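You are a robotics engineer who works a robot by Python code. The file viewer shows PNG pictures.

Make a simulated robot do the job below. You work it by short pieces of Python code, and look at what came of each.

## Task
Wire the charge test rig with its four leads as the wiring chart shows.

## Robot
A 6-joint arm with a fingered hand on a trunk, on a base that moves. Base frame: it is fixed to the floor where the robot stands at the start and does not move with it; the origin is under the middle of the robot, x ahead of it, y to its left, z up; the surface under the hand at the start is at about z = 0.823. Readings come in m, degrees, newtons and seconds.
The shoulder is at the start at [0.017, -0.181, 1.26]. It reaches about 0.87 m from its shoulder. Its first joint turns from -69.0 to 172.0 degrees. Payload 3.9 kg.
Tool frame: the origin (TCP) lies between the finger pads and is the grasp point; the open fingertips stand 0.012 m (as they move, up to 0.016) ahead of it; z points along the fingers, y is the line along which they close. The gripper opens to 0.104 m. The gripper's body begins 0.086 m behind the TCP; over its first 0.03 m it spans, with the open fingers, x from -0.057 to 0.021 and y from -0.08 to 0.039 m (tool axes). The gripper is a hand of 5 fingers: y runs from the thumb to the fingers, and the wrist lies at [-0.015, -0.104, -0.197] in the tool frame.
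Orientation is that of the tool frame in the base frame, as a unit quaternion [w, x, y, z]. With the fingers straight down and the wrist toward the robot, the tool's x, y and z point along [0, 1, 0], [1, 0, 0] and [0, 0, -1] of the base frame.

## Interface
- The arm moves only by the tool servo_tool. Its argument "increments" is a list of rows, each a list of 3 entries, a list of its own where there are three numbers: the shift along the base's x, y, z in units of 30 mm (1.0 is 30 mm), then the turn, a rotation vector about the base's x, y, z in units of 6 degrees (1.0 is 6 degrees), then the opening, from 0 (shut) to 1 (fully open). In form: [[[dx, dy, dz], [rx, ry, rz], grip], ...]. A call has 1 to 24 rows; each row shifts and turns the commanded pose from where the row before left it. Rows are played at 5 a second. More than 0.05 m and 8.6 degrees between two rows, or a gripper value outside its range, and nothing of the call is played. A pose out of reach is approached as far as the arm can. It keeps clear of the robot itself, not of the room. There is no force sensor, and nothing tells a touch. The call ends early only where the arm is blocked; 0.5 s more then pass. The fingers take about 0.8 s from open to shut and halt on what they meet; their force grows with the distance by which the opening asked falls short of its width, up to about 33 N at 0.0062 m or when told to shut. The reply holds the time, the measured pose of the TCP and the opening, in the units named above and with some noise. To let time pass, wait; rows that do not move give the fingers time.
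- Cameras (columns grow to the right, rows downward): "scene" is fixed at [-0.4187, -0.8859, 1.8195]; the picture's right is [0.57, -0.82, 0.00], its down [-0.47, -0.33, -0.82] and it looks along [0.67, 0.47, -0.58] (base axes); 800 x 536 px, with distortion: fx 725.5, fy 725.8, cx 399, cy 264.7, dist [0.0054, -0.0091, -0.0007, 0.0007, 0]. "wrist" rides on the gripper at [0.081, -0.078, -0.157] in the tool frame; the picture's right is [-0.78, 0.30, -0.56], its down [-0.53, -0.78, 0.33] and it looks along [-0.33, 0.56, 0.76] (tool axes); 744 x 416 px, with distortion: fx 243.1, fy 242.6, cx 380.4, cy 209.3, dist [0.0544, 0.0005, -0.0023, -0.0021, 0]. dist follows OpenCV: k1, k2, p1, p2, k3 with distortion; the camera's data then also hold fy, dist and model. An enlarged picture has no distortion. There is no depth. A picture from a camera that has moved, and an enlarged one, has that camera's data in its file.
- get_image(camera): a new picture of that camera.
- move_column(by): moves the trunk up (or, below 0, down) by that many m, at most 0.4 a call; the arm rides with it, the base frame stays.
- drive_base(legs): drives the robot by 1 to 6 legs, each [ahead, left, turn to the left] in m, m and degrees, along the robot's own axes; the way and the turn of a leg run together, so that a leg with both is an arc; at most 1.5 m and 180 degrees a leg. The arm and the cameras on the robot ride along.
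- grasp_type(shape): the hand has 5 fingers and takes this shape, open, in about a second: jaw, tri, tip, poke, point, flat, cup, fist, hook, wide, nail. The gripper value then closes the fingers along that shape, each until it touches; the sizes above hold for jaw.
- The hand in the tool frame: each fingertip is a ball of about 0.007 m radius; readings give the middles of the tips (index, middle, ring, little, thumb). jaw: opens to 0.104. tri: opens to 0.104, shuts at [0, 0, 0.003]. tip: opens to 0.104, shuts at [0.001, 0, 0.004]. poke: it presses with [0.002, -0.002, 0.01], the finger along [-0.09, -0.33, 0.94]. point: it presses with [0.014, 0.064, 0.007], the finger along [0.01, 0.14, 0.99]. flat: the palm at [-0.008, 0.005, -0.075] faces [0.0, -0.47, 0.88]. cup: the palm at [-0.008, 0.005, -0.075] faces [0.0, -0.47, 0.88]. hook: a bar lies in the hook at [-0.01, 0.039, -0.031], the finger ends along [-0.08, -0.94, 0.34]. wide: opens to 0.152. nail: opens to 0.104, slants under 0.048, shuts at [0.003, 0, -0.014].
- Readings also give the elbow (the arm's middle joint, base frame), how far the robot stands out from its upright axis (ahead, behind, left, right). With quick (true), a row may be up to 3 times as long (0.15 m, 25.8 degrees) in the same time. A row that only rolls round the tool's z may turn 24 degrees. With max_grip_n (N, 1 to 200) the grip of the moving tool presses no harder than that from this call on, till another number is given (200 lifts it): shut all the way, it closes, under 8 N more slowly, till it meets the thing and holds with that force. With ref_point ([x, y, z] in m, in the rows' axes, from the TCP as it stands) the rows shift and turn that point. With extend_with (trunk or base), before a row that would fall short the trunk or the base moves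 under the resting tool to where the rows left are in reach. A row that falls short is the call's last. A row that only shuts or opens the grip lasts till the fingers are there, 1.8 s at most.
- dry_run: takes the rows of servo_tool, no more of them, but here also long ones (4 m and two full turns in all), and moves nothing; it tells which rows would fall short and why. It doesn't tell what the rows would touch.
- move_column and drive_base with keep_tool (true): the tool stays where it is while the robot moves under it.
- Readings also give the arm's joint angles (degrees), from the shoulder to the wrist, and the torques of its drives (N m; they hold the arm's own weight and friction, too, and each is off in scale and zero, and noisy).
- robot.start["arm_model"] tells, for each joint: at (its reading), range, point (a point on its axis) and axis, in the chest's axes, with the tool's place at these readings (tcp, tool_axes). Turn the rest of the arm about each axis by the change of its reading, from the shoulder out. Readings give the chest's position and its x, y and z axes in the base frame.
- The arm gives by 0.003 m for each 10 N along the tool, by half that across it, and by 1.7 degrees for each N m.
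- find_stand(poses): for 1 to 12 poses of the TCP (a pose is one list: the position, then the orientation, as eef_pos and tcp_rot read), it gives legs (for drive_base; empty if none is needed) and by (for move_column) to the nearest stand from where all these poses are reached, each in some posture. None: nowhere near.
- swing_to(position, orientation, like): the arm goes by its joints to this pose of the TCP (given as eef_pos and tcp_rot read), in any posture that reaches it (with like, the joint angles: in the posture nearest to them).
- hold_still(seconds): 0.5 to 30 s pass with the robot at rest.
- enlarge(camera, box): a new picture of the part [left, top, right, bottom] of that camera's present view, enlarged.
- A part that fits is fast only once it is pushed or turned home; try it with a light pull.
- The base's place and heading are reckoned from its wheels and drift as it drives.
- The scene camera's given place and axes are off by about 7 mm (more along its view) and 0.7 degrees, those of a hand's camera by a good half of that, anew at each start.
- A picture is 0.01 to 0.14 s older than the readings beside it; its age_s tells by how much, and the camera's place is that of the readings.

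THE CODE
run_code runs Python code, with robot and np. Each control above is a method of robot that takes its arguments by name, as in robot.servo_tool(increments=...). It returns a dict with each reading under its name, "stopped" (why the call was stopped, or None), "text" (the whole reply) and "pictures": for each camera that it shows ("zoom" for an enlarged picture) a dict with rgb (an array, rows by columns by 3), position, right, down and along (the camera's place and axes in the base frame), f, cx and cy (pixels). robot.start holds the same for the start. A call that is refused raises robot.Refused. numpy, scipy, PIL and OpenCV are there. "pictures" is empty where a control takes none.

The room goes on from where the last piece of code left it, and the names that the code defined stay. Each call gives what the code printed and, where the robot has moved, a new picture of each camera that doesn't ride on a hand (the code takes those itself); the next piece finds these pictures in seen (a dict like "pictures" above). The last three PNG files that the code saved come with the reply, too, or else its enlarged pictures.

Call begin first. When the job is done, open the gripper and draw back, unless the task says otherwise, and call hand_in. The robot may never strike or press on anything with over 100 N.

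Request:
begin()

```text
The code runs in /workdir/runs/start0.
time_s: 0.0
eef_pos: [0.4382, -0.2583, 1.1477]
tcp_rot: [0.0, 0.706, 0.708, 0.002]
grip_width: 0.1034
shape: jaw
fingertips: [[0.0056, 0.0573, 0.0029], [-0.0106, 0.0592, 0.0041], [-0.0286, 0.0588, -0.0004], [-0.0429, 0.0573, -0.0192], [0.0, -0.0588, 0.0021]]
joint angles: [44.8, 43.3, 0.0, 118.1, -130.7, 115.8, -159.0]
joint torques: [12.64, 6.03, 0.38, 1.61, 0.24, -0.71, -0.02]
elbow: [0.2031, -0.409, 1.1049]
trunk travel left (down, up): [-0.364, 0.094]
robot x, y, heading: [-0.0006, -0.0005, -0.2]
stands out: [0.514, 0.284, 0.284, 0.489]
chest position: [-0.0229, -0.004, 1.2591]
chest axes: [[0.9997, 0.0001, -0.0255], [0.0, 1.0, 0.0032], [0.0255, -0.0032, 0.9997]]
at 0 s; pictures: scene
```

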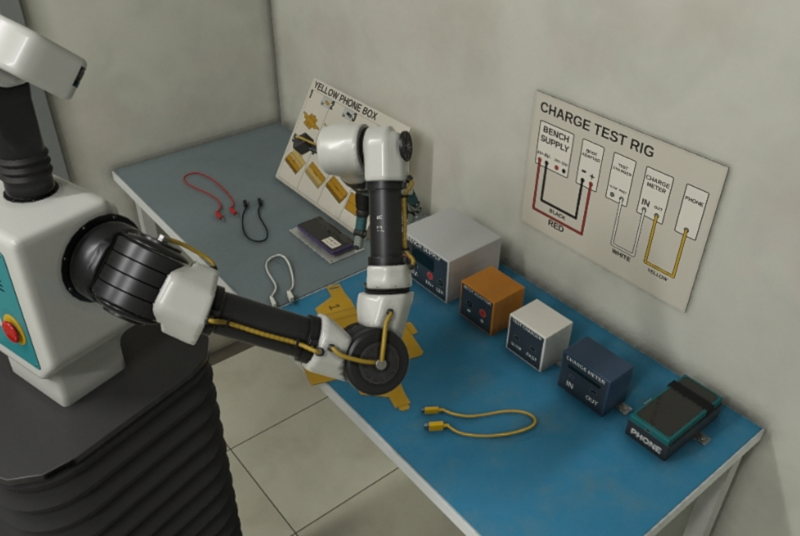

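```python
import cv2, json
from PIL import Image
print({k:v for k,v in robot.start.items() if k not in('pictures','text')})
def save(p,name):
    Image.fromarray(p['rgb'] if isinstance(p,dict) else p).save(name)
r=robot.enlarge(camera='scene',box=[510,80,740,320]); save(r['pictures']['zoom'],'a.png'); print({k:v for k,v in r['pictures']['zoom'].items() if k!='rgb'}, r['pictures']['zoom']['rgb'].shape)
r=robot.enlarge(camera='scene',box=[390,190,590,390]); save(r['pictures']['zoom'],'b.png')
r=robot.get_image(camera='wrist'); save(r['pictures']['wrist'],'c.png');print({k:v for k,v in r['pictures']['wrist'].items() if k!='rgb'})
```

```text
{'stopped': None, 'time_s': 0.0, 'eef_pos': [0.4382, -0.2583, 1.1477], 'tcp_rot': [0.0, 0.706, 0.708, 0.002], 'grip_width': 0.1034, 'shape': 'jaw', 'fingertips': [[0.0056, 0.0573, 0.0029], [-0.0106, 0.0592, 0.0041], [-0.0286, 0.0588, -0.0004], [-0.0429, 0.0573, -0.0192], [0.0, -0.0588, 0.0021]], 'joint angles': [44.8, 43.3, 0.0, 118.1, -130.7, 115.8, -159.0], 'joint torques': [12.64, 6.03, 0.38, 1.61, 0.24, -0.71, -0.02], 'elbow': [0.2031, -0.409, 1.1049], 'trunk travel left (down, up)': [-0.364, 0.094], 'robot x, y, heading': [-0.0006, -0.0005, -0.2], 'stands out': [0.514, 0.284, 0.284, 0.489], 'chest position': [-0.0229, -0.004, 1.2591], 'chest axes': [[0.9997, 0.0001, -0.0255], [0.0, 1.0, 0.0032], [0.0255, -0.0032, 0.9997]], 'arm_model': {'at': [44.78, 43.27, 0.0, 118.1, -130.71, 115.84, -159.0], 'range': [[-66.0, 170.0], [-23.0, 147.0], [0.0, 0.0], [2.0, 144.0], [-164.0, 164.0], [-115.0, 115.0], [-172.0, 172.0]], 'point': [[0.0387, -0.1076, 0.0014], [0.0387, -0.1773, 0.0016], [0.0897, -0.2455, -0.0494], [0.2298, -0.4046, -0.1475], [0.2905, -0.3911, -0.0673], [0.3523, -0.2665, 0.0968], [0.3866, -0.2665, 0.0538]], 'axis': [[-0.0001,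 -1.0, 0.0032], [-0.7092, -0.0022, -0.705], [0.0, 0.0, 0.0], [-0.4833, -0.7265, 0.4884], [0.3838, 0.3256, 0.8641], [-0.2812, 0.9326, -0.2265], [0.6243, -0.0015, -0.7812]], 'slides': [False, False, False, False, False, False, False], 'tcp': [0.4622, -0.2519, -0.0975], 'tool_axes': [[-0.0014, 1.0, -0.003], [0.9996, 0.0014, 0.0284], [0.0284, -0.0029, -0.9996]]}}
{'position': array([-0.4187, -0.8859,  1.8195]), 'right': array([ 0.5697, -0.8218,  0.    ]), 'down': array([-0.4729, -0.3278, -0.8178]), 'along': array([ 0.6721,  0.4659, -0.5754]), 'f': 1627.0, 'cx': -106.1, 'cy': 413.4, 'age_s': 0.026} (538, 800, 3)
{'position': array([ 0.3602, -0.1791,  1.3055]), 'right': array([ 0.2971, -0.7776,  0.5542]), 'down': array([-0.7754, -0.5352, -0.3352]), 'along': array([ 0.5572, -0.3302, -0.7619]), 'f': 243.1, 'cx': 380.4, 'cy': 209.3, 'fy': 242.6, 'dist': array([ 0.0544,  0.0005, -0.0023, -0.0021,  0.    ]), 'model': 'radial', 'age_s': 0.054}
at 0 s; pictures: a.png, b.png, c.png
```

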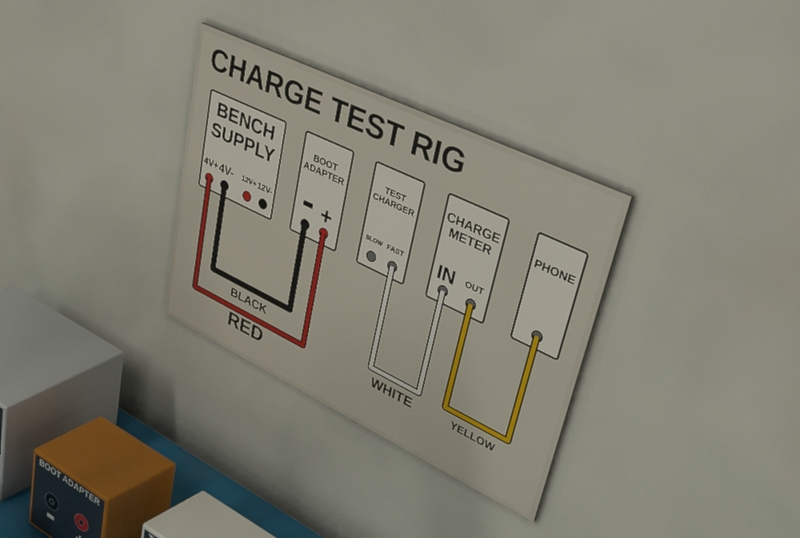

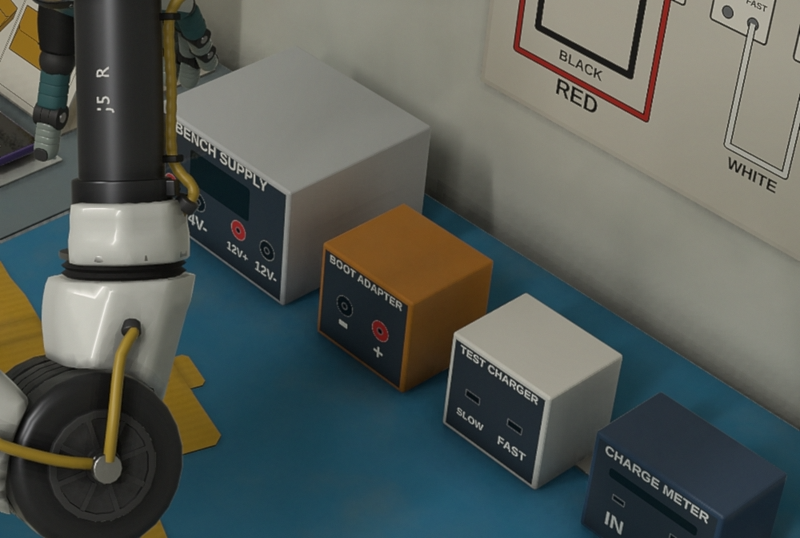

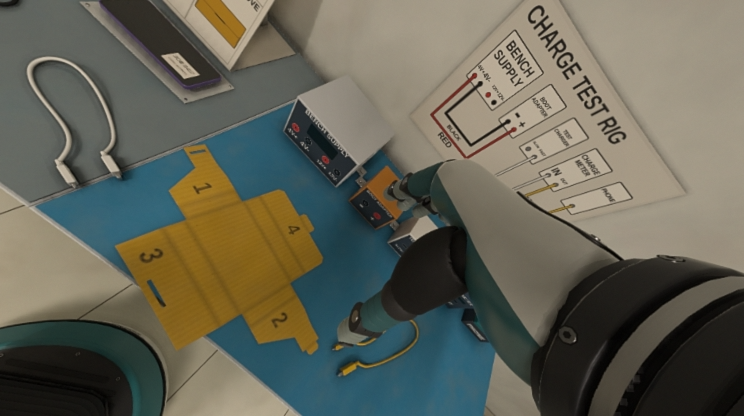

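```python
def zoom(cam,box,name=None):
    r=robot.enlarge(camera=cam,box=[int(b) for b in box]); p=r['pictures']['zoom']
    if name: save(p,name)
    return p
z1=zoom('scene',[170,160,310,310],'a.png')
z2=zoom('scene',[410,370,550,464],'b.png')
z3=zoom('scene',[545,330,735,470],'c.png')
```

```text
at 0 s; pictures: a.png, b.png, c.png
```

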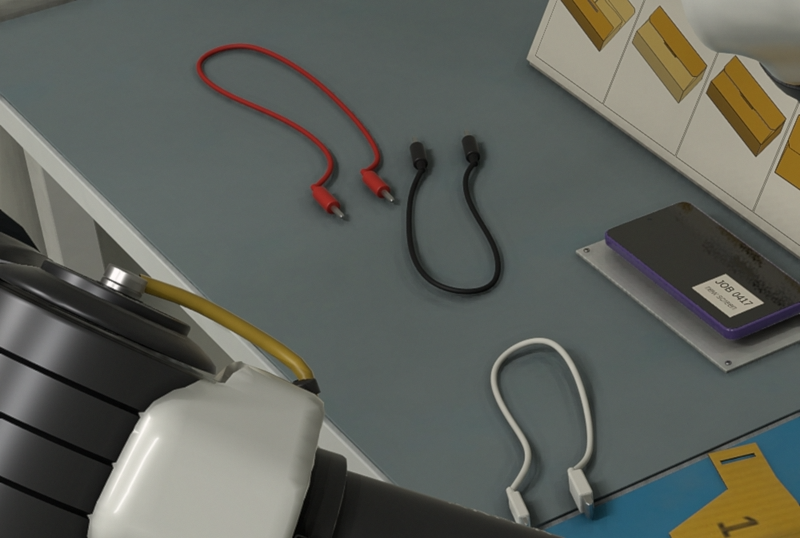

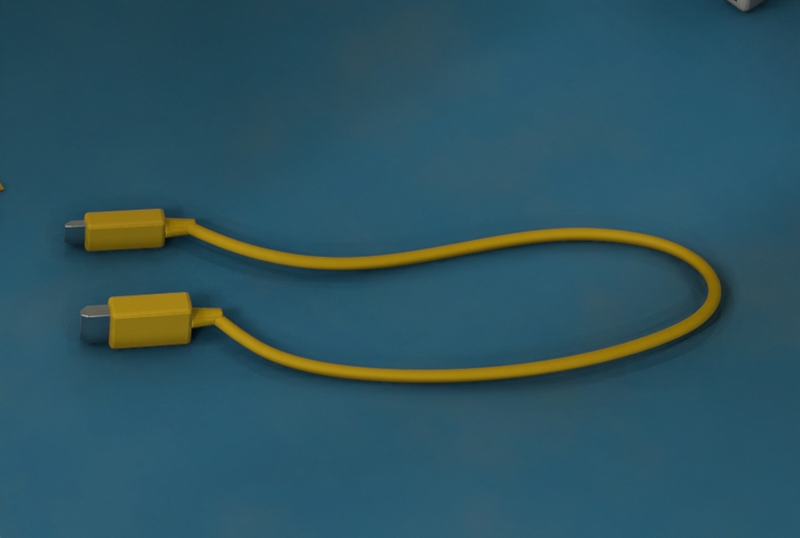

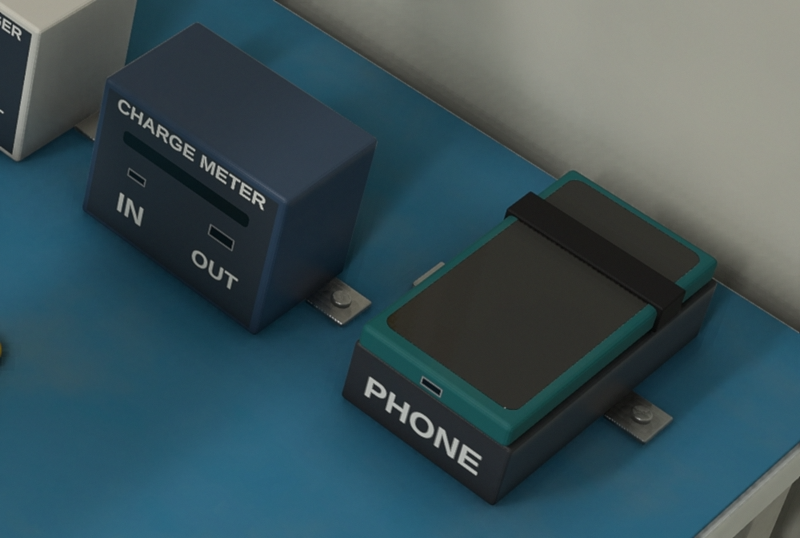

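```python
from scipy.spatial.transform import Rotation as Rot
np.set_printoptions(precision=4,suppress=True,linewidth=150)
def ray(p,u,v):
    fx=p['f']; fy=p.get('fy',fx)
    if 'dist' in p and p['dist'] is not None:
        K=np.array([[fx,0,p['cx']],[0,fy,p['cy']],[0,0,1.]])
        x,y=cv2.undistortPoints(np.array([[[u,v]]],float),K,np.array(p['dist'],float))[0,0]
    else: x,y=(u-p['cx'])/fx,(v-p['cy'])/fy
    d=x*np.array(p['right'])+y*np.array(p['down'])+np.array(p['along'])
    return np.array(p['position']),d/np.linalg.norm(d)
def onz(p,u,v,z=0.823):
    o,d=ray(p,u,v); return o+d*(z-o[2])/d[2]
def proj(p,X):
    X=np.atleast_2d(X)-p['position']
    c=np.stack([X@p['right'],X@p['down'],X@p['along']],1)
    fx=p['f']; fy=p.get('fy',fx)
    K=np.array([[fx,0,p['cx']],[0,fy,p['cy']],[0,0,1.]])
    d=np.array(p['dist'],float) if 'dist' in p else np.zeros(5)
    return cv2.projectPoints(c,np.zeros(3),np.zeros(3),K,d)[0][:,0].squeeze()
def tri(obs):
    A=np.zeros((3,3));b=np.zeros(3);rs=[]
    for p,u,v in obs:
        o,d=ray(p,u,v);M=np.eye(3)-np.outer(d,d);A+=M;b+=M@o;rs.append((o,M))
    X=np.linalg.solve(A,b); return X,[round(float(np.linalg.norm(M@(X-o))),4) for o,M in rs]
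S0=robot.start['pictures']['scene']
for n,uv in dict(tab_fl=(112,172),tab_bl=(282,122),tab_br=(765,430),front1=(320,385),front2=(478,535),supply_r=(446,304),adapter_l=(460,314),adapter_r=(492,335),charger_l=(506,347),charger_r=(539,372),meter_l=(557,384),meter_r=(602,416),phone_l=(626,433),phone_r=(664,461)).items():
    print(n,onz(S0,*uv))
for n,uv in dict(red1=(326,198),red2=(376,183),blk1=(418,155),blk2=(471,148),w1=(518,507),w2=(580,488)).items(): print(n,onz(z1,*uv,0.83))
for n,uv in dict(ys=(125,230),ysb=(85,230),yse=(165,228),ya=(150,320),yab=(110,322),yae=(190,318),loop=(715,290)).items(): print(n,onz(z2,*uv,0.83))
```

```text
tab_fl [0.6539 0.8758 0.823 ]
tab_bl [1.1988 0.7068 0.823 ]
tab_br [ 0.6952 -0.9155  0.823 ]
front1 [ 0.3264 -0.1836  0.823 ]
front2 [ 0.2131 -0.5978  0.823 ]
supply_r [ 0.6803 -0.2508  0.823 ]
adapter_l [ 0.6677 -0.2944  0.823 ]
adapter_r [ 0.6458 -0.3853  0.823 ]
charger_l [ 0.629  -0.4272  0.823 ]
charger_r [ 0.6004 -0.5153  0.823 ]
meter_l [ 0.5898 -0.5585  0.823 ]
meter_r [ 0.5604 -0.6616  0.823 ]
phone_l [ 0.546  -0.7126  0.823 ]
phone_r [ 0.5222 -0.789   0.823 ]
red1 [0.6535 0.4309 0.83  ]
red2 [0.6896 0.4162 0.83  ]
blk1 [0.7368 0.4198 0.83  ]
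blk2 [0.7672 0.3943 0.83  ]
w1 [0.462  0.0637 0.83  ]
w2 [0.4982 0.0451 0.83  ]
ys [ 0.3883 -0.4002  0.83  ]
ysb [ 0.3809 -0.3896  0.83  ]
yse [ 0.3964 -0.4103  0.83  ]
ya [ 0.3605 -0.4273  0.83  ]
yab [ 0.3526 -0.4174  0.83  ]
yae [ 0.3683 -0.4372  0.83  ]
loop [ 0.4733 -0.568   0.83  ]
at 0 s; pictures: none, as the robot has not moved
```

```python
w1=zoom('wrist',[30,135,154,205],'a.png')
w2=zoom('wrist',[300,320,424,390],'b.png')
z4=zoom('scene',[240,250,373,339],'c.png')
```

```text
at 0 s; pictures: a.png, b.png, c.png
```

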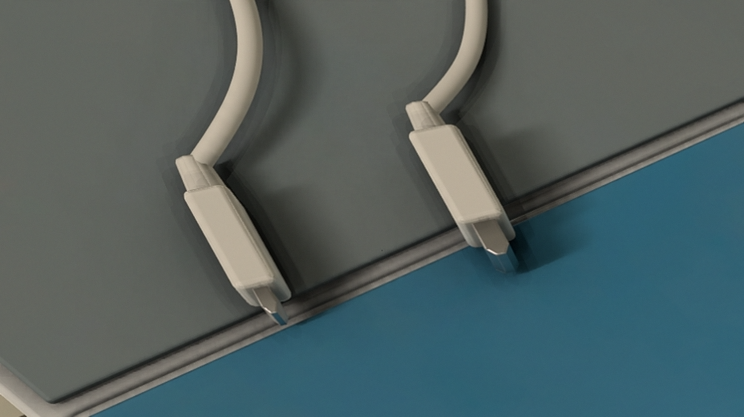

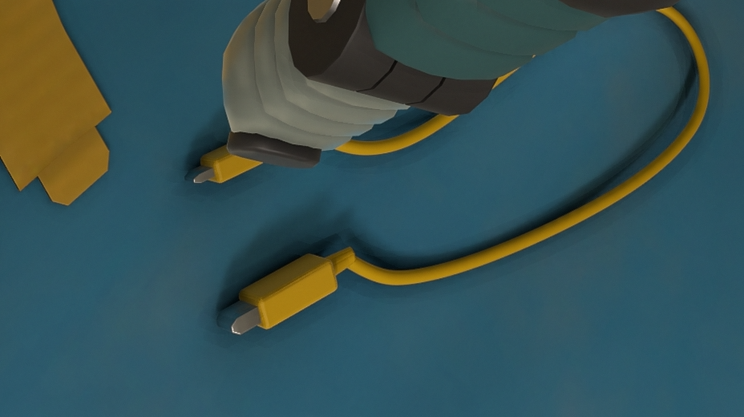

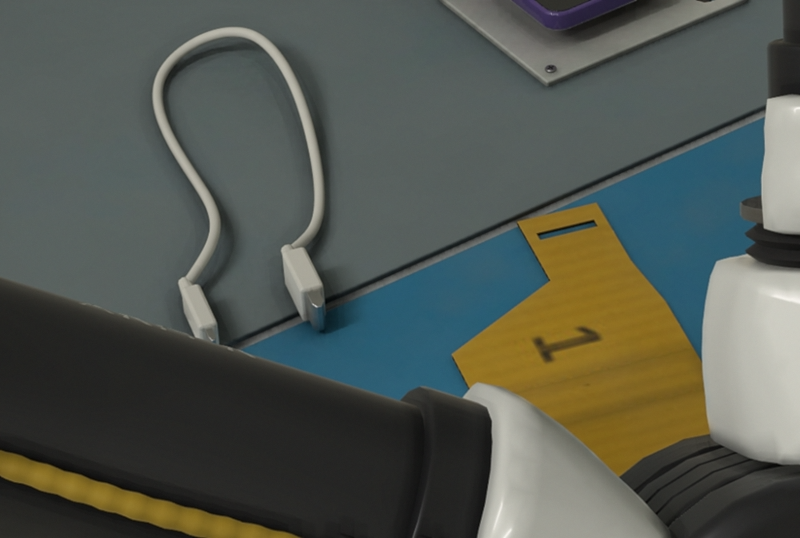

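```python
import time
z5=zoom('scene',[495,305,628,394],'a.png')
for sh in ['tip','tri','nail']:
    r=robot.grasp_type(shape=sh); print(sh,r['grip_width'],r['fingertips'])
    for g in [0.4,0.2,0.1,0.0]:
        r=robot.servo_tool(increments=[[[0,0,0],[0,0,0],g]]); print('  ',g,r['grip_width'],r['fingertips'],r['eef_pos'],r['time_s'])
        if g==0.2 and sh!='tri': zoom('wrist',[250,100,550,400],sh+'.png')
print(r['text'])
```

```text
tip 0.1032 [[0.0015, 0.0576, 0.0034], [-0.0094, -0.0038, -0.0415], [-0.0246, -0.0086, -0.0497], [-0.0365, -0.0082, -0.0559], [0.0, -0.0588, 0.0021]]
   0.4 0.042 [[-0.0004, 0.0274, 0.0039], [-0.0087, -0.0038, -0.0475], [-0.0248, -0.007, -0.056], [-0.0362, -0.0087, -0.0623], [0.0003, -0.0283, 0.0027]] [0.4368, -0.2575, 1.149] 3.2
   0.2 0.0214 [[0.0013, 0.0174, 0.0048], [-0.0087, -0.0038, -0.0475], [-0.0252, -0.0077, -0.0545], [-0.0367, -0.0073, -0.0623], [-0.0001, -0.0187, 0.0029]] [0.4367, -0.2575, 1.1488] 4.9
   0.1 0.0102 [[0.0011, 0.011, 0.0042], [-0.0087, -0.0038, -0.0475], [-0.0252, -0.0077, -0.0545], [-0.0356, -0.0084, -0.061], [-0.0003, -0.0115, 0.0031]] [0.4367, -0.2575, 1.1488] 6.0
   0.0 0.0 [[0.0024, 0.0042, 0.0048], [-0.009, -0.0033, -0.0491], [-0.0254, -0.0072, -0.0573], [-0.0355, -0.0077, -0.0635], [-0.0017, -0.0041, 0.0026]] [0.4367, -0.2575, 1.1488] 7.1
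tri 0.095 [[0.0071, 0.0543, 0.0039], [-0.0091, 0.0515, 0.0039], [-0.0254, -0.0071, -0.056], [-0.036, -0.0084, -0.0622], [-0.0005, -0.053, 0.0048]]
   0.4 0.0416 [[0.0087, 0.028, 0.0036], [-0.0079, 0.028, 0.0039], [-0.0255, -0.007, -0.0551], [-0.036, -0.0077, -0.0617], [-0.0004, -0.0281, 0.003]] [0.4367, -0.2575, 1.1488] 9.8
   0.2 0.0196 [[0.0083, 0.0145, 0.0028], [-0.0088, 0.0144, 0.0028], [-0.0248, -0.0072, -0.0555], [-0.036, -0.0077, -0.0617], [0.0008, -0.0133, 0.0023]] [0.4367, -0.2575, 1.1488] 11.1
   0.1 0.0082 [[0.0079, 0.0121, 0.0046], [-0.0079, 0.0116, 0.0039], [-0.0248, -0.0072, -0.0555], [-0.036, -0.0077, -0.0617], [0.0001, -0.0114, 0.0034]] [0.4367, -0.2575, 1.1488] 12.6
   0.0 0.0 [[0.0078, 0.003, 0.0033], [-0.009, 0.0028, 0.0029], [-0.025, -0.0068, -0.0572], [-0.0361, -0.0086, -0.0644], [0.0005, -0.0018, 0.0013]] [0.4367, -0.2575, 1.1488] 13.5
nail 0.0953 [[0.0017, 0.0539, 0.0038], [-0.0094, -0.0029, -0.0462], [-0.025, -0.0068, -0.0572], [-0.0364, -0.0081, -0.0632], [0.0004, -0.0506, 0.0038]]
   0.4 0.0418 [[0.0007, 0.0286, -0.0144], [-0.0092, -0.0042, -0.0475], [-0.025, -0.007, -0.0551], [-0.0375, -0.007, -0.0618], [0.0017, -0.0282, -0.0154]] [0.4367, -0.2575, 1.1488] 16.4
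   0.2 0.0206 [[0.0034, 0.0182, -0.014], [-0.0092, -0.0042, -0.0475], [-0.025, -0.007, -0.0551], [-0.037, -0.0079, -0.0608], [0.0017, -0.0186, -0.0158]] [0.4367, -0.2575, 1.1488] 17.9
   0.1 0.0103 [[0.0045, 0.0104, -0.0141], [-0.0092, -0.0042, -0.0475], [-0.0252, -0.0067, -0.0559], [-0.0358, -0.0079, -0.0615], [0.0038, -0.0128, -0.016]] [0.4367, -0.2575, 1.1488] 18.9
   0.0 0.0 [[0.0042, 0.0041, -0.014], [-0.0088, -0.0042, -0.0485], [-0.0252, -0.0067, -0.0559], [-0.0358, -0.0079, -0.0615], [0.0029, -0.0061, -0.015]] [0.4367, -0.2575, 1.1488] 20.0
time_s: 20.0
eef_pos: [0.4367, -0.2575, 1.1488]
tcp_rot: [-0.001, 0.706, 0.708, 0.003]
grip_width: 0.0
shape: nail
fingertips: [[0.0042, 0.0041, -0.014], [-0.0088, -0.0042, -0.0485], [-0.0252, -0.0067, -0.0559], [-0.0358, -0.0079, -0.0615], [0.0029, -0.0061, -0.015]]
joint angles: [45.0, 43.1, 0.0, 118.3, -130.7, 116.3, -158.8]
joint torques: [12.92, 6.25, 0.43, 1.7, 0.29, -0.64, -0.02]
elbow: [0.2067, -0.4081, 1.1078]
joints allow a turn about the tool's z of: [0.0, -10.0]
trunk travel left (down, up): [-0.364, 0.094]
robot x, y, heading: [-0.0006, -0.0005, -0.2]
stands out: [0.487, 0.284, 0.284, 0.488]
chest position: [-0.023, -0.004, 1.2591]
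chest axes: [[0.9997, 0.0001, -0.0254], [0.0, 1.0, 0.0032], [0.0254, -0.0032, 0.9997]]
at 20 s; pictures: scene, a.png, tip.png, nail.png
```

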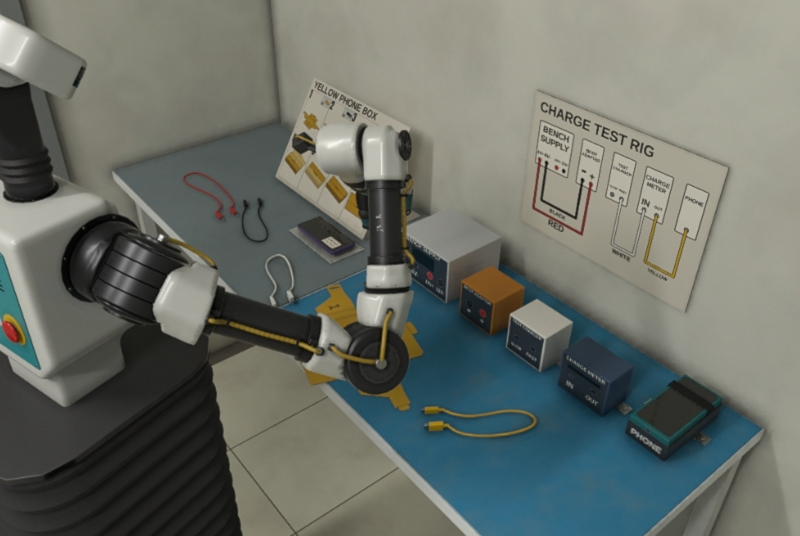

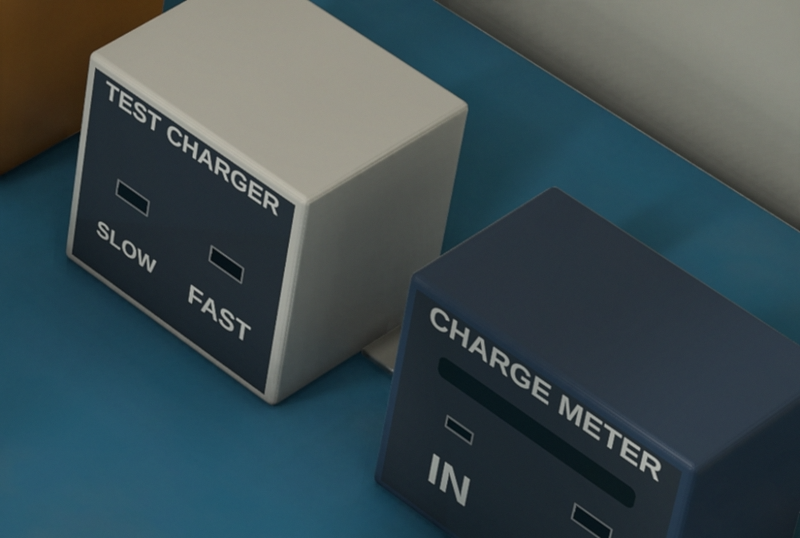

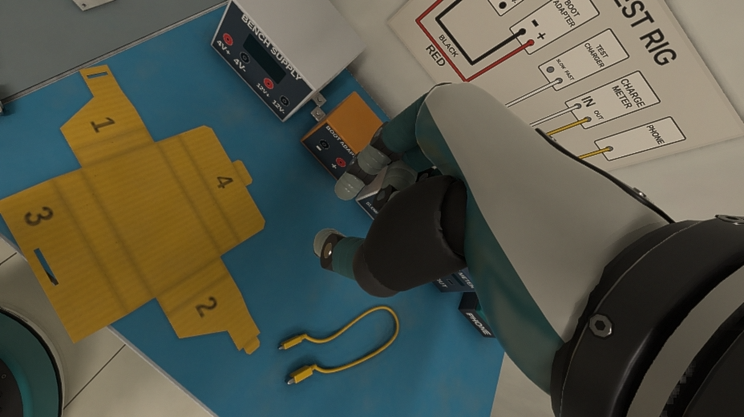

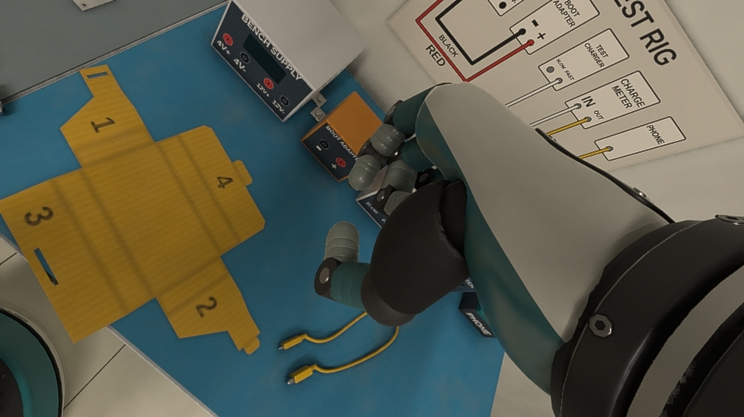

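```python
from scipy.optimize import least_squares
AM=robot.start['arm_model']
last=r
def q2R(q): return Rot.from_quat([q[1],q[2],q[3],q[0]]).as_matrix()
def R2q(R):
    x,y,z,w=Rot.from_matrix(R).as_quat(); return [float(w),float(x),float(y),float(z)]
def rv(v,deg=None):
    v=np.array(v,float)
    if deg is not None: v=v/np.linalg.norm(v)*np.radians(deg)
    return Rot.from_rotvec(v).as_matrix()
JI=[0,1,3,4,5,6]
PT=np.array(AM['point']);AX=np.array(AM['axis']);AT=np.array(AM['at']);RG=np.array(AM['range'])
TA=np.array(AM['tool_axes']).T
def fk(q,full=False):
    R=np.eye(3);t=np.zeros(3);pts=[]
    for i in range(7):
        pts.append(R@PT[i]+t)
        if i==2: continue
        Ri=rv(AX[i]/np.linalg.norm(AX[i])*np.radians(q[i]-AT[i]))
        t=R@(PT[i]-Ri@PT[i])+t; R=R@Ri
    if full: return R@np.array(AM['tcp'])+t,R@TA,np.array(pts)
    return R@np.array(AM['tcp'])+t,R@TA
def chest(r): return np.array(r['chest position']),np.array(r['chest axes']).T
c0,C0=chest(last); p,R=fk(last['joint angles']); print(c0+C0@p,last['eef_pos'],R2q(C0@R))
def ik(P,R,c,C,q0):
    p=C.T@(P-c);Rc=C.T@R
    def f(x):
        q=np.zeros(7);q[JI]=x; a,b=fk(q)
        return np.r_[(a-p)*10,Rot.from_matrix(b.T@Rc).as_rotvec()]
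    s=least_squares(f,np.clip(np.array(q0,float)[JI],RG[JI,0]+.01,RG[JI,1]-.01),bounds=(RG[JI,0],RG[JI,1]),max_nfev=40)
    q=np.zeros(7);q[JI]=s.x; return q,np.linalg.norm(s.fun)
def iks(P,R,c,C,n=14):
    rng=np.random.default_rng(0);out=[]
    for k in range(n):
        q,e=ik(P,R,c,C,rng.uniform(RG[:,0]*.8,RG[:,1]*.8+1e-9))
        if e<3e-3 and not any(np.abs(q-o).max()<3 for o in out): out.append(q)
    return out
TH=np.radians(-16.7)
N=np.array([np.cos(TH),np.sin(TH),0]);L=np.array([-np.sin(TH),np.cos(TH),0]);U=np.array([0,0,1.])
def T2B(n,l,z): return n*N+l*L+z*U
def B2T(P): return np.array([P@N,P@L,P[2]])
def handR(yaw,tilt=0,roll=0):
    # yaw: heading of plug axis (deg, base); tilt: hand leans back; roll about plug axis
    d=np.array([np.cos(np.radians(yaw)),np.sin(np.radians(yaw)),0]);t=np.radians(tilt)
    x=d*np.cos(t)+U*np.sin(t); z=d*np.sin(t)-U*np.cos(t); R=np.stack([x,np.cross(z,x),z],1)
    return rv(d,roll)@R if roll else R
t0=time.time()
for hd in [0,-17,-45]:
  for dl in [0.2,0.35,0.5]:
    Cc=rv(U,hd)@C0 if hd else C0
    c=T2B(0.0,dl,1.259)
    for tilt,roll in [(40,0),(0,0),(20,-90)]:
        sol=iks(T2B(0.69,0,0.87),handR(-16.7,tilt,roll),c,Cc,8)
        print(hd,dl,tilt,roll,[(np.round(q[JI]).astype(int).tolist(),np.round(B2T(c+Cc@fk(q,True)[2][3]),2).tolist()) for q in sol])
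print(time.time()-t0)
```

```text
[ 0.4353 -0.2545  1.1501] [0.4367, -0.2575, 1.1488] [0.00042326479769171077, 0.7068086682905141, 0.7074040967074693, 0.0008782014522203959]
0 0.2 40 0 [([26, 4, 70, -45, -74, 125], [0.25, 0.07, 0.97])]
0 0.2 0 0 [([55, 6, 31, -33, -93, 103], [0.37, 0.09, 1.09])]
0 0.2 20 -90 []
0 0.35 40 0 [([20, 23, 73, -26, -68, 122], [0.25, 0.1, 0.98])]
0 0.35 0 0 [([53, 20, 30, -25, -85, 93], [0.37, 0.16, 1.09])]
0 0.35 20 -90 []
0 0.5 40 0 [([19, 39, 60, -10, -54, 121], [0.25, 0.17, 1.02])]
0 0.5 0 0 []
0 0.5 20 -90 []
-17 0.2 40 0 [([36, -13, 51, -60, -63, 126], [0.25, 0.1, 1.01])]
-17 0.2 0 0 []
-17 0.2 20 -90 []
-17 0.35 40 0 [([36, 2, 54, -42, -57, 116], [0.25, 0.16, 1.0])]
-17 0.35 0 0 []
-17 0.35 20 -90 []
-17 0.5 40 0 [([43, 17, 39, -30, -44, 111], [0.27, 0.23, 1.04])]
-17 0.5 0 0 []
-17 0.5 20 -90 []
-45 0.2 40 0 []
-45 0.2 0 0 []
-45 0.2 20 -90 []
-45 0.35 40 0 []
-45 0.35 0 0 []
-45 0.35 20 -90 []
-45 0.5 40 0 []
-45 0.5 0 0 []
-45 0.5 20 -90 []
21.439013719558716
at 20 s; pictures: none, as the robot has not moved
```

```python
def rod(a,t):
    K=np.array([[0,-a[2],a[1]],[a[2],0,-a[0]],[-a[1],a[0],0]]);return np.eye(3)+np.sin(t)*K+(1-np.cos(t))*K@K
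AXn=[a/np.linalg.norm(a) if np.linalg.norm(a)>0 else a for a in AX];TCP0=np.array(AM['tcp'])
def fkJ(q):
    R=np.eye(3);t=np.zeros(3);ps=[];ax=[]
    for i in JI:
        ps.append(R@PT[i]+t);ax.append(R@AXn[i])
        Ri=rod(AXn[i],np.radians(q[i]-AT[i])); t=R@(PT[i]-Ri@PT[i])+t; R=R@Ri
    p=R@TCP0+t;ps=np.array(ps);ax=np.array(ax)
    return p,R@TA,np.vstack([np.cross(ax,p-ps).T,ax.T]),ps
def ik(P,R,c,C,q0,it=40):
    p=C.T@(P-c);Rc=C.T@R;q=np.array(q0,float)
    for k in range(it):
        a,b,J,_=fkJ(q);e=np.r_[p-a,0.2*cv2.Rodrigues(Rc@b.T)[0][:,0]];J[3:]*=0.2
        if np.linalg.norm(e)<2e-4:break
        d=np.degrees(np.linalg.solve(J.T@J+1e-5*np.eye(6),J.T@e));d*=min(1,25/np.abs(d).max())
        q[JI]=np.clip(q[JI]+d,RG[JI,0],RG[JI,1])
    return q,np.linalg.norm(e)*10
class St: pass
S=St();S.g=0.0
def upd(r):
    global last
    last=r;S.p=np.array(r['eef_pos']);S.R=q2R(r['tcp_rot']);S.q=np.array(r['joint angles'])
    if r.get('stopped'): print('STOPPED:',r['stopped'])
    return r
def sync(): S.cp=S.p.copy();S.cR=S.R.copy()
def st(tag=''):
    x=S.R[:,0];print(tag,'T',B2T(S.p),'err',np.round((B2T(S.p)-B2T(S.cp))*1000,1),'rot err',np.round(np.degrees(B2T(Rot.from_matrix(S.R@S.cR.T).as_rotvec())),1),'w',last['grip_width'],'q',S.q[JI],'elb',np.round(B2T(np.array(last['elbow'])),2),'t',last['time_s'])
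def rows_for(p0,R0,P,R,g,v,w):
    d=P-p0;rr=np.degrees(Rot.from_matrix(R@R0.T).as_rotvec())
    n=max(1,int(np.ceil(max(np.linalg.norm(d)/v,np.linalg.norm(rr)/w)-1e-9)))
    return [[(d/n/0.03).tolist(),(rr/n/6).tolist(),float(g)] for i in range(n)]
def check(P,R,p0=None,R0=None,q0=None,n=12):
    c,C=chest(last);p0=S.cp if p0 is None else p0;R0=S.cR if R0 is None else R0;q=S.q if q0 is None else q0
    rr=Rot.from_matrix(R@R0.T).as_rotvec();worst=0;zmin=9
    for s in np.linspace(0,1,n+1)[1:]:
        q,e=ik(p0+(P-p0)*s,rv(rr*s)@R0,c,C,q);worst=max(worst,e);zmin=min(zmin,(c+C@fkJ(q)[3][2])[2])
    return worst<5e-3,np.round(q,0),round(zmin,3)
def go(P=None,R=None,g=None,v=0.025,w=6,force=False,**kw):
    P=S.cp.copy() if P is None else np.array(P,float);R=S.cR.copy() if R is None else R
    if g is not None:S.g=g
    if not force:
        ok,q,z=check(P,R)
        if not ok: raise Exception('out of reach in model %s'%q)
    rows=rows_for(S.cp,S.cR,P,R,S.g,v,w)
    for i in range(0,len(rows),24):
        r=upd(robot.servo_tool(increments=rows[i:i+24],**kw))
        if r['stopped']: print(r['text']);sync();return False
    S.cp=P;S.cR=R;return True
def rel(dn=0,dl=0,dz=0,**kw): return go(S.cp+T2B(dn,dl,dz),**kw)
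def grip(g,**kw):
    S.g=g;return upd(robot.servo_tool(increments=[[[0,0,0],[0,0,0],float(g)]],**kw))
def shape(s):
    upd(robot.grasp_type(shape=s));S.g=1.0
def swing(P,R,like=None):
    kw={} if like is None else dict(like=[float(a) for a in like])
    upd(robot.swing_to(position=[float(a) for a in P],orientation=R2q(R),**kw));S.cp=np.array(P);S.cR=R
def shot(cam='wrist',name=None):
    r=robot.get_image(camera=cam);p=r['pictures'][cam]
    if 'eef_pos' in r: p['tp']=np.array(r['eef_pos']);p['tR']=q2R(r['tcp_rot'])
    if name:save(p,name)
    return p
upd(last);sync()
shape('tip');grip(0.3)
P=T2B(0.52,-0.3,1.12);R=handR(-16.7,45)
sol=iks(P,R,*chest(last));print(sol)
```

```text
[array([ -19.3807,  140.5324,    0.    ,  123.9149, -118.0683,   68.8414,    8.8302])]
at 23 s; pictures: scene
```

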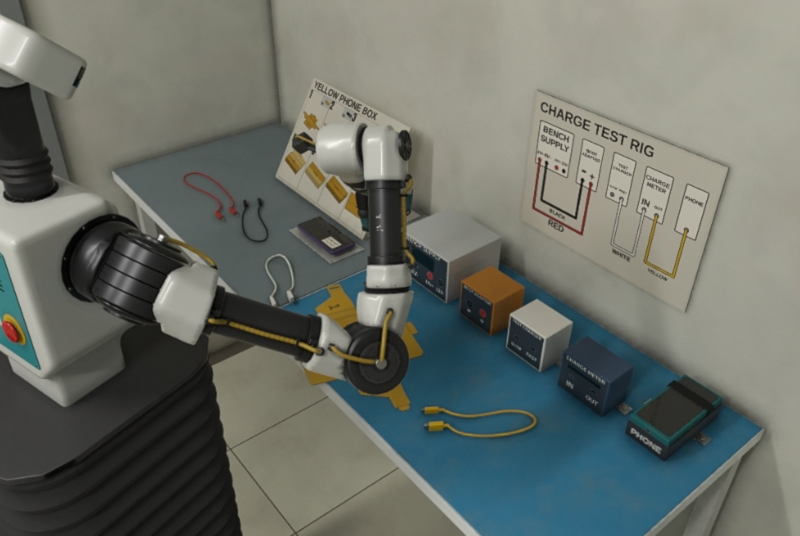

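```python
QI=np.array([20,23,0,73,-26,-68,122.])
c,C=chest(last)
for n_ in [0.5,0.6,0.68]:
  for l_ in [-0.3,-0.45,-0.56]:
    for z_ in [0.87,0.95,1.05]:
        out=[]
        for t in [20,40,55]:
            q,e=ik(T2B(n_,l_,z_),handR(-16.7,t),c,C,QI)
            out.append(np.round(q[JI]).astype(int).tolist()+[round((c+C@fkJ(q)[3][2])[2],2)] if e<5e-3 else None)
        print(n_,l_,z_,out)
```

```text
0.5 -0.3 0.87 [[3, 17, 107, -24, -102, 107, np.float64(0.94)], [-8, 16, 111, -33, -82, 125, np.float64(0.94)], [-15, 15, 107, -46, -67, 144, np.float64(0.94)]]
0.5 -0.3 0.95 [[10, 21, 115, -23, -115, 101, np.float64(0.96)], [-4, 20, 122, -29, -96, 118, np.float64(0.95)], [-12, 19, 121, -39, -79, 134, np.float64(0.95)]]
0.5 -0.3 1.05 [None, [9, 25, 130, -24, -113, 108, np.float64(0.97)], [-3, 25, 133, -31, -97, 123, np.float64(0.96)]]
0.5 -0.45 0.87 [[-15, 54, 106, 10, -88, 129, np.float64(1.06)], [-30, 57, 107, -6, -71, 156, np.float64(1.09)], None]
0.5 -0.45 0.95 [None, None, None]
0.5 -0.45 1.05 [None, None, None]
0.5 -0.56 0.87 [None, None, None]
0.5 -0.56 0.95 [None, None, None]
0.5 -0.56 1.05 [None, None, None]
0.6 -0.3 0.87 [[21, 16, 84, -25, -94, 105, np.float64(0.97)], [9, 16, 91, -32, -77, 123, np.float64(0.95)], [3, 16, 90, -43, -64, 141, np.float64(0.94)]]
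0.6 -0.3 0.95 [[26, 18, 92, -24, -105, 98, np.float64(0.99)], [13, 19, 101, -28, -89, 115, np.float64(0.96)], [5, 18, 102, -36, -75, 130, np.float64(0.95)]]
0.6 -0.3 1.05 [None, [23, 21, 108, -26, -103, 105, np.float64(0.98)], [14, 22, 113, -30, -89, 119, np.float64(0.97)]]
0.6 -0.45 0.87 [[15, 37, 79, -4, -84, 107, np.float64(1.01)], [0, 40, 87, -10, -68, 131, np.float64(1.01)], [-6, 39, 84, -25, -54, 152, np.float64(1.0)]]
0.6 -0.45 0.95 [[17, 43, 89, 2, -95, 105, np.float64(1.04)], [-1, 50, 99, 0, -78, 131, np.float64(1.05)], [-10, 51, 98, -13, -66, 151, np.float64(1.05)]]
0.6 -0.45 1.05 [[26, 48, 94, 6, -107, 99, np.float64(1.07)], [-4, 71, 109, 18, -86, 140, np.float64(1.15)], None]
0.6 -0.56 0.87 [[15, 48, 65, 7, -71, 103, np.float64(1.05)], [-3, 52, 74, 1, -53, 132, np.float64(1.05)], [-9, 50, 70, -19, -39, 159, np.float64(1.05)]]
0.6 -0.56 0.95 [[14, 56, 76, 15, -81, 104, np.float64(1.08)], [-15, 70, 87, 15, -59, 142, np.float64(1.14)], [-25, 71, 85, -5, -48, 171, np.float64(1.15)]]
0.6 -0.56 1.05 [[20, 64, 83, 22, -92, 101, np.float64(1.13)], None, None]
0.68 -0.3 0.87 [[37, 15, 58, -28, -83, 106, np.float64(1.02)], [24, 15, 70, -34, -70, 123, np.float64(0.98)], [17, 15, 71, -44, -57, 142, np.float64(0.96)]]
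0.68 -0.3 0.95 [[40, 16, 68, -27, -94, 99, np.float64(1.03)], [27, 17, 81, -30, -81, 114, np.float64(0.99)], [19, 17, 84, -37, -68, 130, np.float64(0.97)]]
0.68 -0.3 1.05 [[49, 17, 72, -28, -104, 91, np.float64(1.07)], [35, 19, 88, -28, -93, 105, np.float64(1.02)], [26, 20, 94, -32, -81, 118, np.float64(0.99)]]
0.68 -0.45 0.87 [[37, 30, 49, -14, -72, 101, np.float64(1.04)], [21, 32, 64, -16, -59, 121, np.float64(1.01)], [14, 33, 64, -29, -46, 144, np.float64(0.99)]]
0.68 -0.45 0.95 [[39, 33, 61, -11, -84, 96, np.float64(1.06)], [22, 37, 76, -10, -71, 116, np.float64(1.02)], [13, 39, 78, -18, -58, 135, np.float64(1.01)]]
0.68 -0.45 1.05 [[47, 35, 66, -11, -95, 88, np.float64(1.09)], [28, 42, 84, -4, -84, 109, np.float64(1.05)], [16, 46, 90, -8, -71, 128, np.float64(1.04)]]
0.68 -0.56 0.87 [None, [26, 41, 46, -8, -44, 116, np.float64(1.04)], [18, 41, 45, -24, -30, 144, np.float64(1.03)]]
0.68 -0.56 0.95 [[47, 41, 40, -6, -68, 89, np.float64(1.11)], [23, 47, 62, 1, -58, 112, np.float64(1.06)], [13, 49, 64, -8, -44, 135, np.float64(1.05)]]
0.68 -0.56 1.05 [[54, 44, 48, -6, -81, 82, np.float64(1.14)], [27, 54, 71, 8, -71, 107, np.float64(1.1)], [11, 60, 78, 5, -56, 132, np.float64(1.1)]]
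at 23 s; pictures: none, as the robot has not moved
```

```python
P=T2B(0.6,-0.3,1.06);R=handR(-16.7,50)
q,e=ik(P,R,c,C,QI);print(q,e)
swing(P,R,q);st()
print(last['text'])
w=shot('wrist','a.png')
```

```text
[ 17.9522  22.2138   0.     112.3852 -27.8988 -95.307  112.8017] 1.17781674277276e-05
 T [ 0.6001 -0.2995  1.0603] err [0.1 0.5 0.3] rot err [-0.1 -0.1  0.1] w 0.0319 q [ -40.2  129.   126.    34.7  -77.4 -150.1] elb [ 0.3  -0.37  1.4 ] t 28.2
time_s: 28.2
eef_pos: [0.4887, -0.4593, 1.0603]
tcp_rot: [0.062, 0.897, -0.13, 0.419]
grip_width: 0.0319
shape: tip
fingertips: [[0.0001, 0.0226, 0.0037], [-0.0078, -0.0039, -0.0469], [-0.0255, -0.0069, -0.0546], [-0.0374, -0.0089, -0.0621], [0.0001, -0.0238, 0.0038]]
joint angles: [-40.2, 129.0, 0.0, 126.0, 34.7, -77.4, -150.1]
joint torques: [11.45, 8.57, 0.22, -1.74, -0.7, -0.83, 0.02]
elbow: [0.1779, -0.4369, 1.3956]
trunk travel left (down, up): [-0.364, 0.094]
robot x, y, heading: [-0.0006, -0.0005, -0.2]
stands out: [0.511, 0.284, 0.284, 0.523]
chest position: [-0.0218, -0.0051, 1.2582]
chest axes: [[0.9997, 0.0001, -0.0257], [0.0, 1.0, 0.0035], [0.0257, -0.0035, 0.9997]]
at 28 s; pictures: scene, a.png
```

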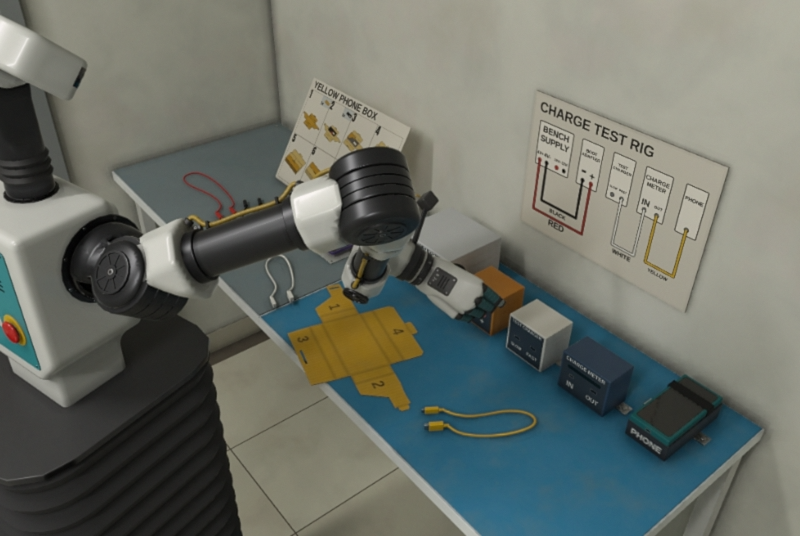

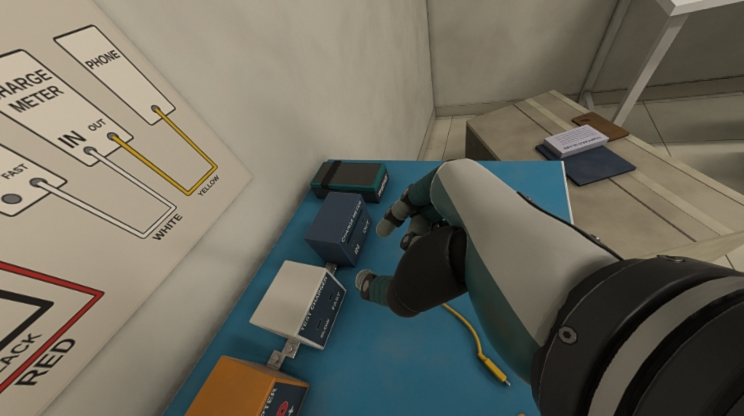

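```python
QU=S.q.copy();c,C=chest(last)
for n_ in [0.5,0.6,0.7]:
  for l_ in [-0.15,-0.3,-0.45,-0.56]:
    for z_ in [0.87]:
        out=[]
        for t in [0,20,40,55]:
            q,e=ik(T2B(n_,l_,z_),handR(-16.7,t),c,C,QU,80)
            out.append(np.round(q[JI]).astype(int).tolist() if e<5e-3 else None)
        print(n_,l_,z_,out)
for l_ in [-0.15,-0.3,-0.45]:
  for t in [0,35]:
    print('l',l_,'tilt',t)
    for yaw in range(-180,180,30):
        sol=iks(T2B(0.5,l_,0.835),handR(-16.7+yaw,t),c,C,10)
        print('   ',yaw,[np.round(q[JI]).astype(int).tolist() for q in sol])
```

```text
0.5 -0.15 0.87 [None, None, None, None]
0.5 -0.3 0.87 [None, [-63, 139, 121, 48, -61, -153], None, None]
0.5 -0.45 0.87 [None, None, [-60, 95, 110, 5, -66, -160], None]
0.5 -0.56 0.87 [None, None, None, [-57, 79, 89, -22, -50, -148]]
0.6 -0.15 0.87 [None, None, None, None]
0.6 -0.3 0.87 [None, None, None, None]
0.6 -0.45 0.87 [None, None, None, None]
0.6 -0.56 0.87 [None, None, None, None]
0.7 -0.15 0.87 [None, None, None, None]
0.7 -0.3 0.87 [None, None, None, None]
0.7 -0.45 0.87 [None, None, None, None]
0.7 -0.56 0.87 [None, None, None, None]
l -0.15 tilt 0
    -180 [[14, 30, 98, 66, -94, -62], [17, 36, 74, -109, 87, 98]]
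    -150 [[26, 24, 85, 62, -115, -90], [28, 30, 62, -119, 107, 69]]
    -120 []
    -90 []
    -60 []
    -30 []
    0 [[21, -7, 82, -44, -110, 97]]
    30 [[12, -7, 95, -43, -95, 69]]
    60 [[5, -3, 106, -29, -83, 43]]
    90 [[1, 36, 111, -160, 73, -151], [1, 7, 114, -4, -78, 19]]
    120 [[0, 21, 115, 25, -75, -4]]
    150 [[4, 31, 109, 52, -78, -32], [6, 41, 88, -112, 67, 131]]
l -0.15 tilt 35
    -180 [[46, 27, 24, -127, 110, 94]]
    -150 []
    -120 []
    -90 []
    -60 []
    -30 [[15, -14, 79, -62, -101, 145], [14, -4, 101, 122, 111, -54]]
    0 [[2, -13, 97, -59, -78, 119]]
    30 [[-8, -5, 110, -36, -63, 92]]
    60 [[-13, 45, 113, -162, 49, -96], [-13, 14, 116, -1, -54, 69]]
    90 [[-12, 35, 113, 42, -48, 39], [-10, 47, 93, -109, 36, -163]]
    120 [[5, 41, 74, -90, 63, 152], [2, 40, 99, 77, -63, -2]]
    150 [[25, 34, 51, -101, 92, 125], [22, 32, 78, 80, -94, -31]]
l -0.3 tilt 0
    -180 [[10, 52, 85, 87, -86, -77], [13, 51, 59, -93, 88, 79]]
    -150 [[28, 44, 46, -113, 108, 51], [25, 41, 72, 74, -113, -105]]
    -120 []
    -90 []
    -60 []
    -30 []
    0 [[14, 16, 91, -22, -111, 95]]
    30 [[4, 20, 103, -16, -96, 74]]
    60 [[-7, 58, 106, -156, 73, -115], [-7, 32, 111, 0, -80, 58]]
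    90 [[-17, 49, 113, 22, -58, 41], [-61, 107, 107, -10, -29, 131]]
    120 [[-21, 63, 110, 53, -41, 7], [-17, 67, 87, -96, 36, 154]]
    150 [[-8, 62, 99, 86, -56, -44], [-4, 58, 74, -83, 60, 109], [-63, 111, 94, 33, 21, 40]]
l -0.3 tilt 35
    -180 []
    -150 []
    -120 []
    -90 []
    -60 []
    -30 [[8, 7, 90, -42, -102, 140], [7, 26, 104, 155, 114, -45]]
    0 [[-7, 15, 105, -33, -82, 123]]
    30 [[-21, 33, 112, -13, -59, 115]]
    60 [[-33, 56, 108, 3, -27, 108]]
    90 [[-30, 72, 103, 87, -15, 24], [-24, 62, 79, -56, 28, 153]]
    120 [[4, 52, 54, -71, 70, 131], [-1, 59, 80, 107, -62, -25]]
    150 [[35, 44, 21, -103, 100, 101], [29, 44, 53, 86, -101, -52]]
l -0.45 tilt 0
    -180 [[35, 55, 16, -106, 97, 47], [25, 55, 49, 85, -98, -104]]
    -150 []
    -120 []
    -90 []
    -60 []
    -30 [[20, 35, 72, 1, -113, 119]]
    0 [[6, 40, 88, 3, -101, 101]]
    30 [[-10, 70, 89, -148, 72, -94], [-11, 52, 99, 13, -81, 89], [-62, 124, 85, -119, 36, -51], [-60, 108, 103, 34, -50, 144]]
    60 [[-32, 89, 88, -134, 37, -104], [-42, 81, 101, 20, -42, 99], [-40, 79, 101, 20, -44, 95]]
    90 []
    120 [[-40, 94, 85, 139, -19, -56], [-27, 74, 66, -50, 35, 109]]
    150 [[-4, 69, 71, 108, -64, -74], [3, 62, 44, -72, 72, 82]]
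l -0.45 tilt 35
    -180 []
    -150 []
    -120 []
    -90 []
    -60 []
    -30 [[-1, 32, 91, -17, -96, 147]]
    0 [[-22, 48, 102, -7, -71, 144]]
    30 []
    60 []
    90 [[-15, 62, 49, -40, 51, 130], [-20, 75, 67, 141, -40, -33]]
    120 []
    150 []
at 28 s; pictures: none, as the robot has not moved
```

```python
def jpath(q0,q1,n=8):
    c,C=chest(last)
    for s in np.linspace(0,1,n+1):
        q=q0+(q1-q0)*s;p,R,J,ps=fkJ(q)
        print(round(s,2),'tcp',np.round(B2T(c+C@p),2),'cam',np.round(B2T(c+C@(p+R@np.array([.081,-.078,-.157]))),2),'elb',np.round(B2T(c+C@ps[2]),2),'wr',np.round(B2T(c+C@ps[4]),2))
P=T2B(0.62,-0.38,1.08);R=handR(-16.7,40)
print(iks(P,R,c,C,20))
q,e=ik(P,R,c,C,QI);print(q,e);jpath(S.q,q)
r=robot.dry_run(increments=rows_for(S.cp,S.cR,T2B(0.68,-0.38,0.9),handR(-16.7,40),0.3,0.05,8));print(r['text'])
```

```text
[array([ -30.832 ,  132.3729,    0.    ,   96.1307, -115.9922,   55.9183,  -13.343 ]), array([  22.597 ,   40.099 ,    0.    ,  106.086 ,   -6.5921, -101.6136,  111.3811])]
[  22.5969   40.0989    0.      106.0863   -6.592  -101.6135  111.3809] 1.321466369277818e-05
0.0 tcp [ 0.6  -0.3   1.06] cam [ 0.53 -0.22  1.22] elb [ 0.3  -0.37  1.39] wr [ 0.44 -0.19  1.18]
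0.12 tcp [ 0.61 -0.35  1.13] cam [ 0.49 -0.31  1.26] elb [ 0.26 -0.42  1.37] wr [ 0.45 -0.23  1.21]
0.25 tcp [ 0.6  -0.41  1.17] cam [ 0.43 -0.36  1.25] elb [ 0.23 -0.45  1.33] wr [ 0.45 -0.26  1.23]
0.38 tcp [ 0.57 -0.46  1.18] cam [ 0.4  -0.38  1.19] elb [ 0.2  -0.47  1.28] wr [ 0.45 -0.29  1.24]
0.5 tcp [ 0.55 -0.49  1.15] cam [ 0.42 -0.35  1.14] elb [ 0.19 -0.48  1.22] wr [ 0.45 -0.31  1.24]
0.62 tcp [ 0.55 -0.49  1.12] cam [ 0.47 -0.31  1.13] elb [ 0.18 -0.47  1.16] wr [ 0.45 -0.32  1.23]
0.75 tcp [ 0.56 -0.46  1.09] cam [ 0.53 -0.28  1.16] elb [ 0.2  -0.44  1.11] wr [ 0.46 -0.32  1.23]
0.88 tcp [ 0.59 -0.42  1.08] cam [ 0.57 -0.28  1.21] elb [ 0.22 -0.39  1.06] wr [ 0.47 -0.3   1.22]
1.0 tcp [ 0.62 -0.38  1.08] cam [ 0.58 -0.3   1.25] elb [ 0.24 -0.34  1.03] wr [ 0.48 -0.28  1.22]
would fall short: row 4 (row 4: joint 1 at its end (1 is at the shoulder); short by 0.027 m and 1.0 degrees; another posture of the arm reaches the last pose; with extend_with the robot looks for a place from which the rows are in reach)
fingertips at the last pose, as now bent (base frame): [[0.538, -0.581, 0.897], [0.508, -0.545, 0.931], [0.492, -0.537, 0.926], [0.479, -0.531, 0.924], [0.551, -0.537, 0.898]]
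at 28 s; pictures: scene
```

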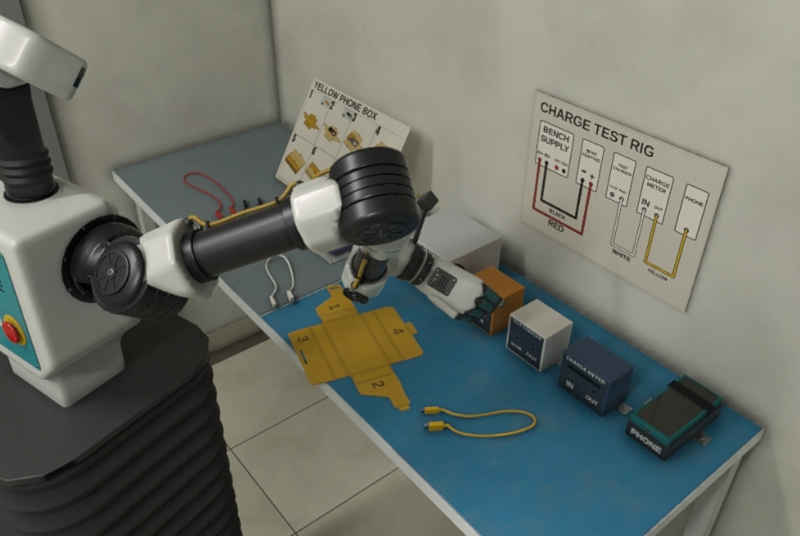

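```python
swing(P,R,q);st()
w=shot('wrist','a.png')
```

```text
T [ 0.6201 -0.3805  1.0806] err [ 0.1 -0.5  0.6] rot err [ 0.  -0.2 -0.1] w 0.0319 q [ -30.8  132.9   96.8 -116.1   56.4  -12.4] elb [ 0.27 -0.36  1.44] t 33.1
at 33 s; pictures: scene, a.png
```

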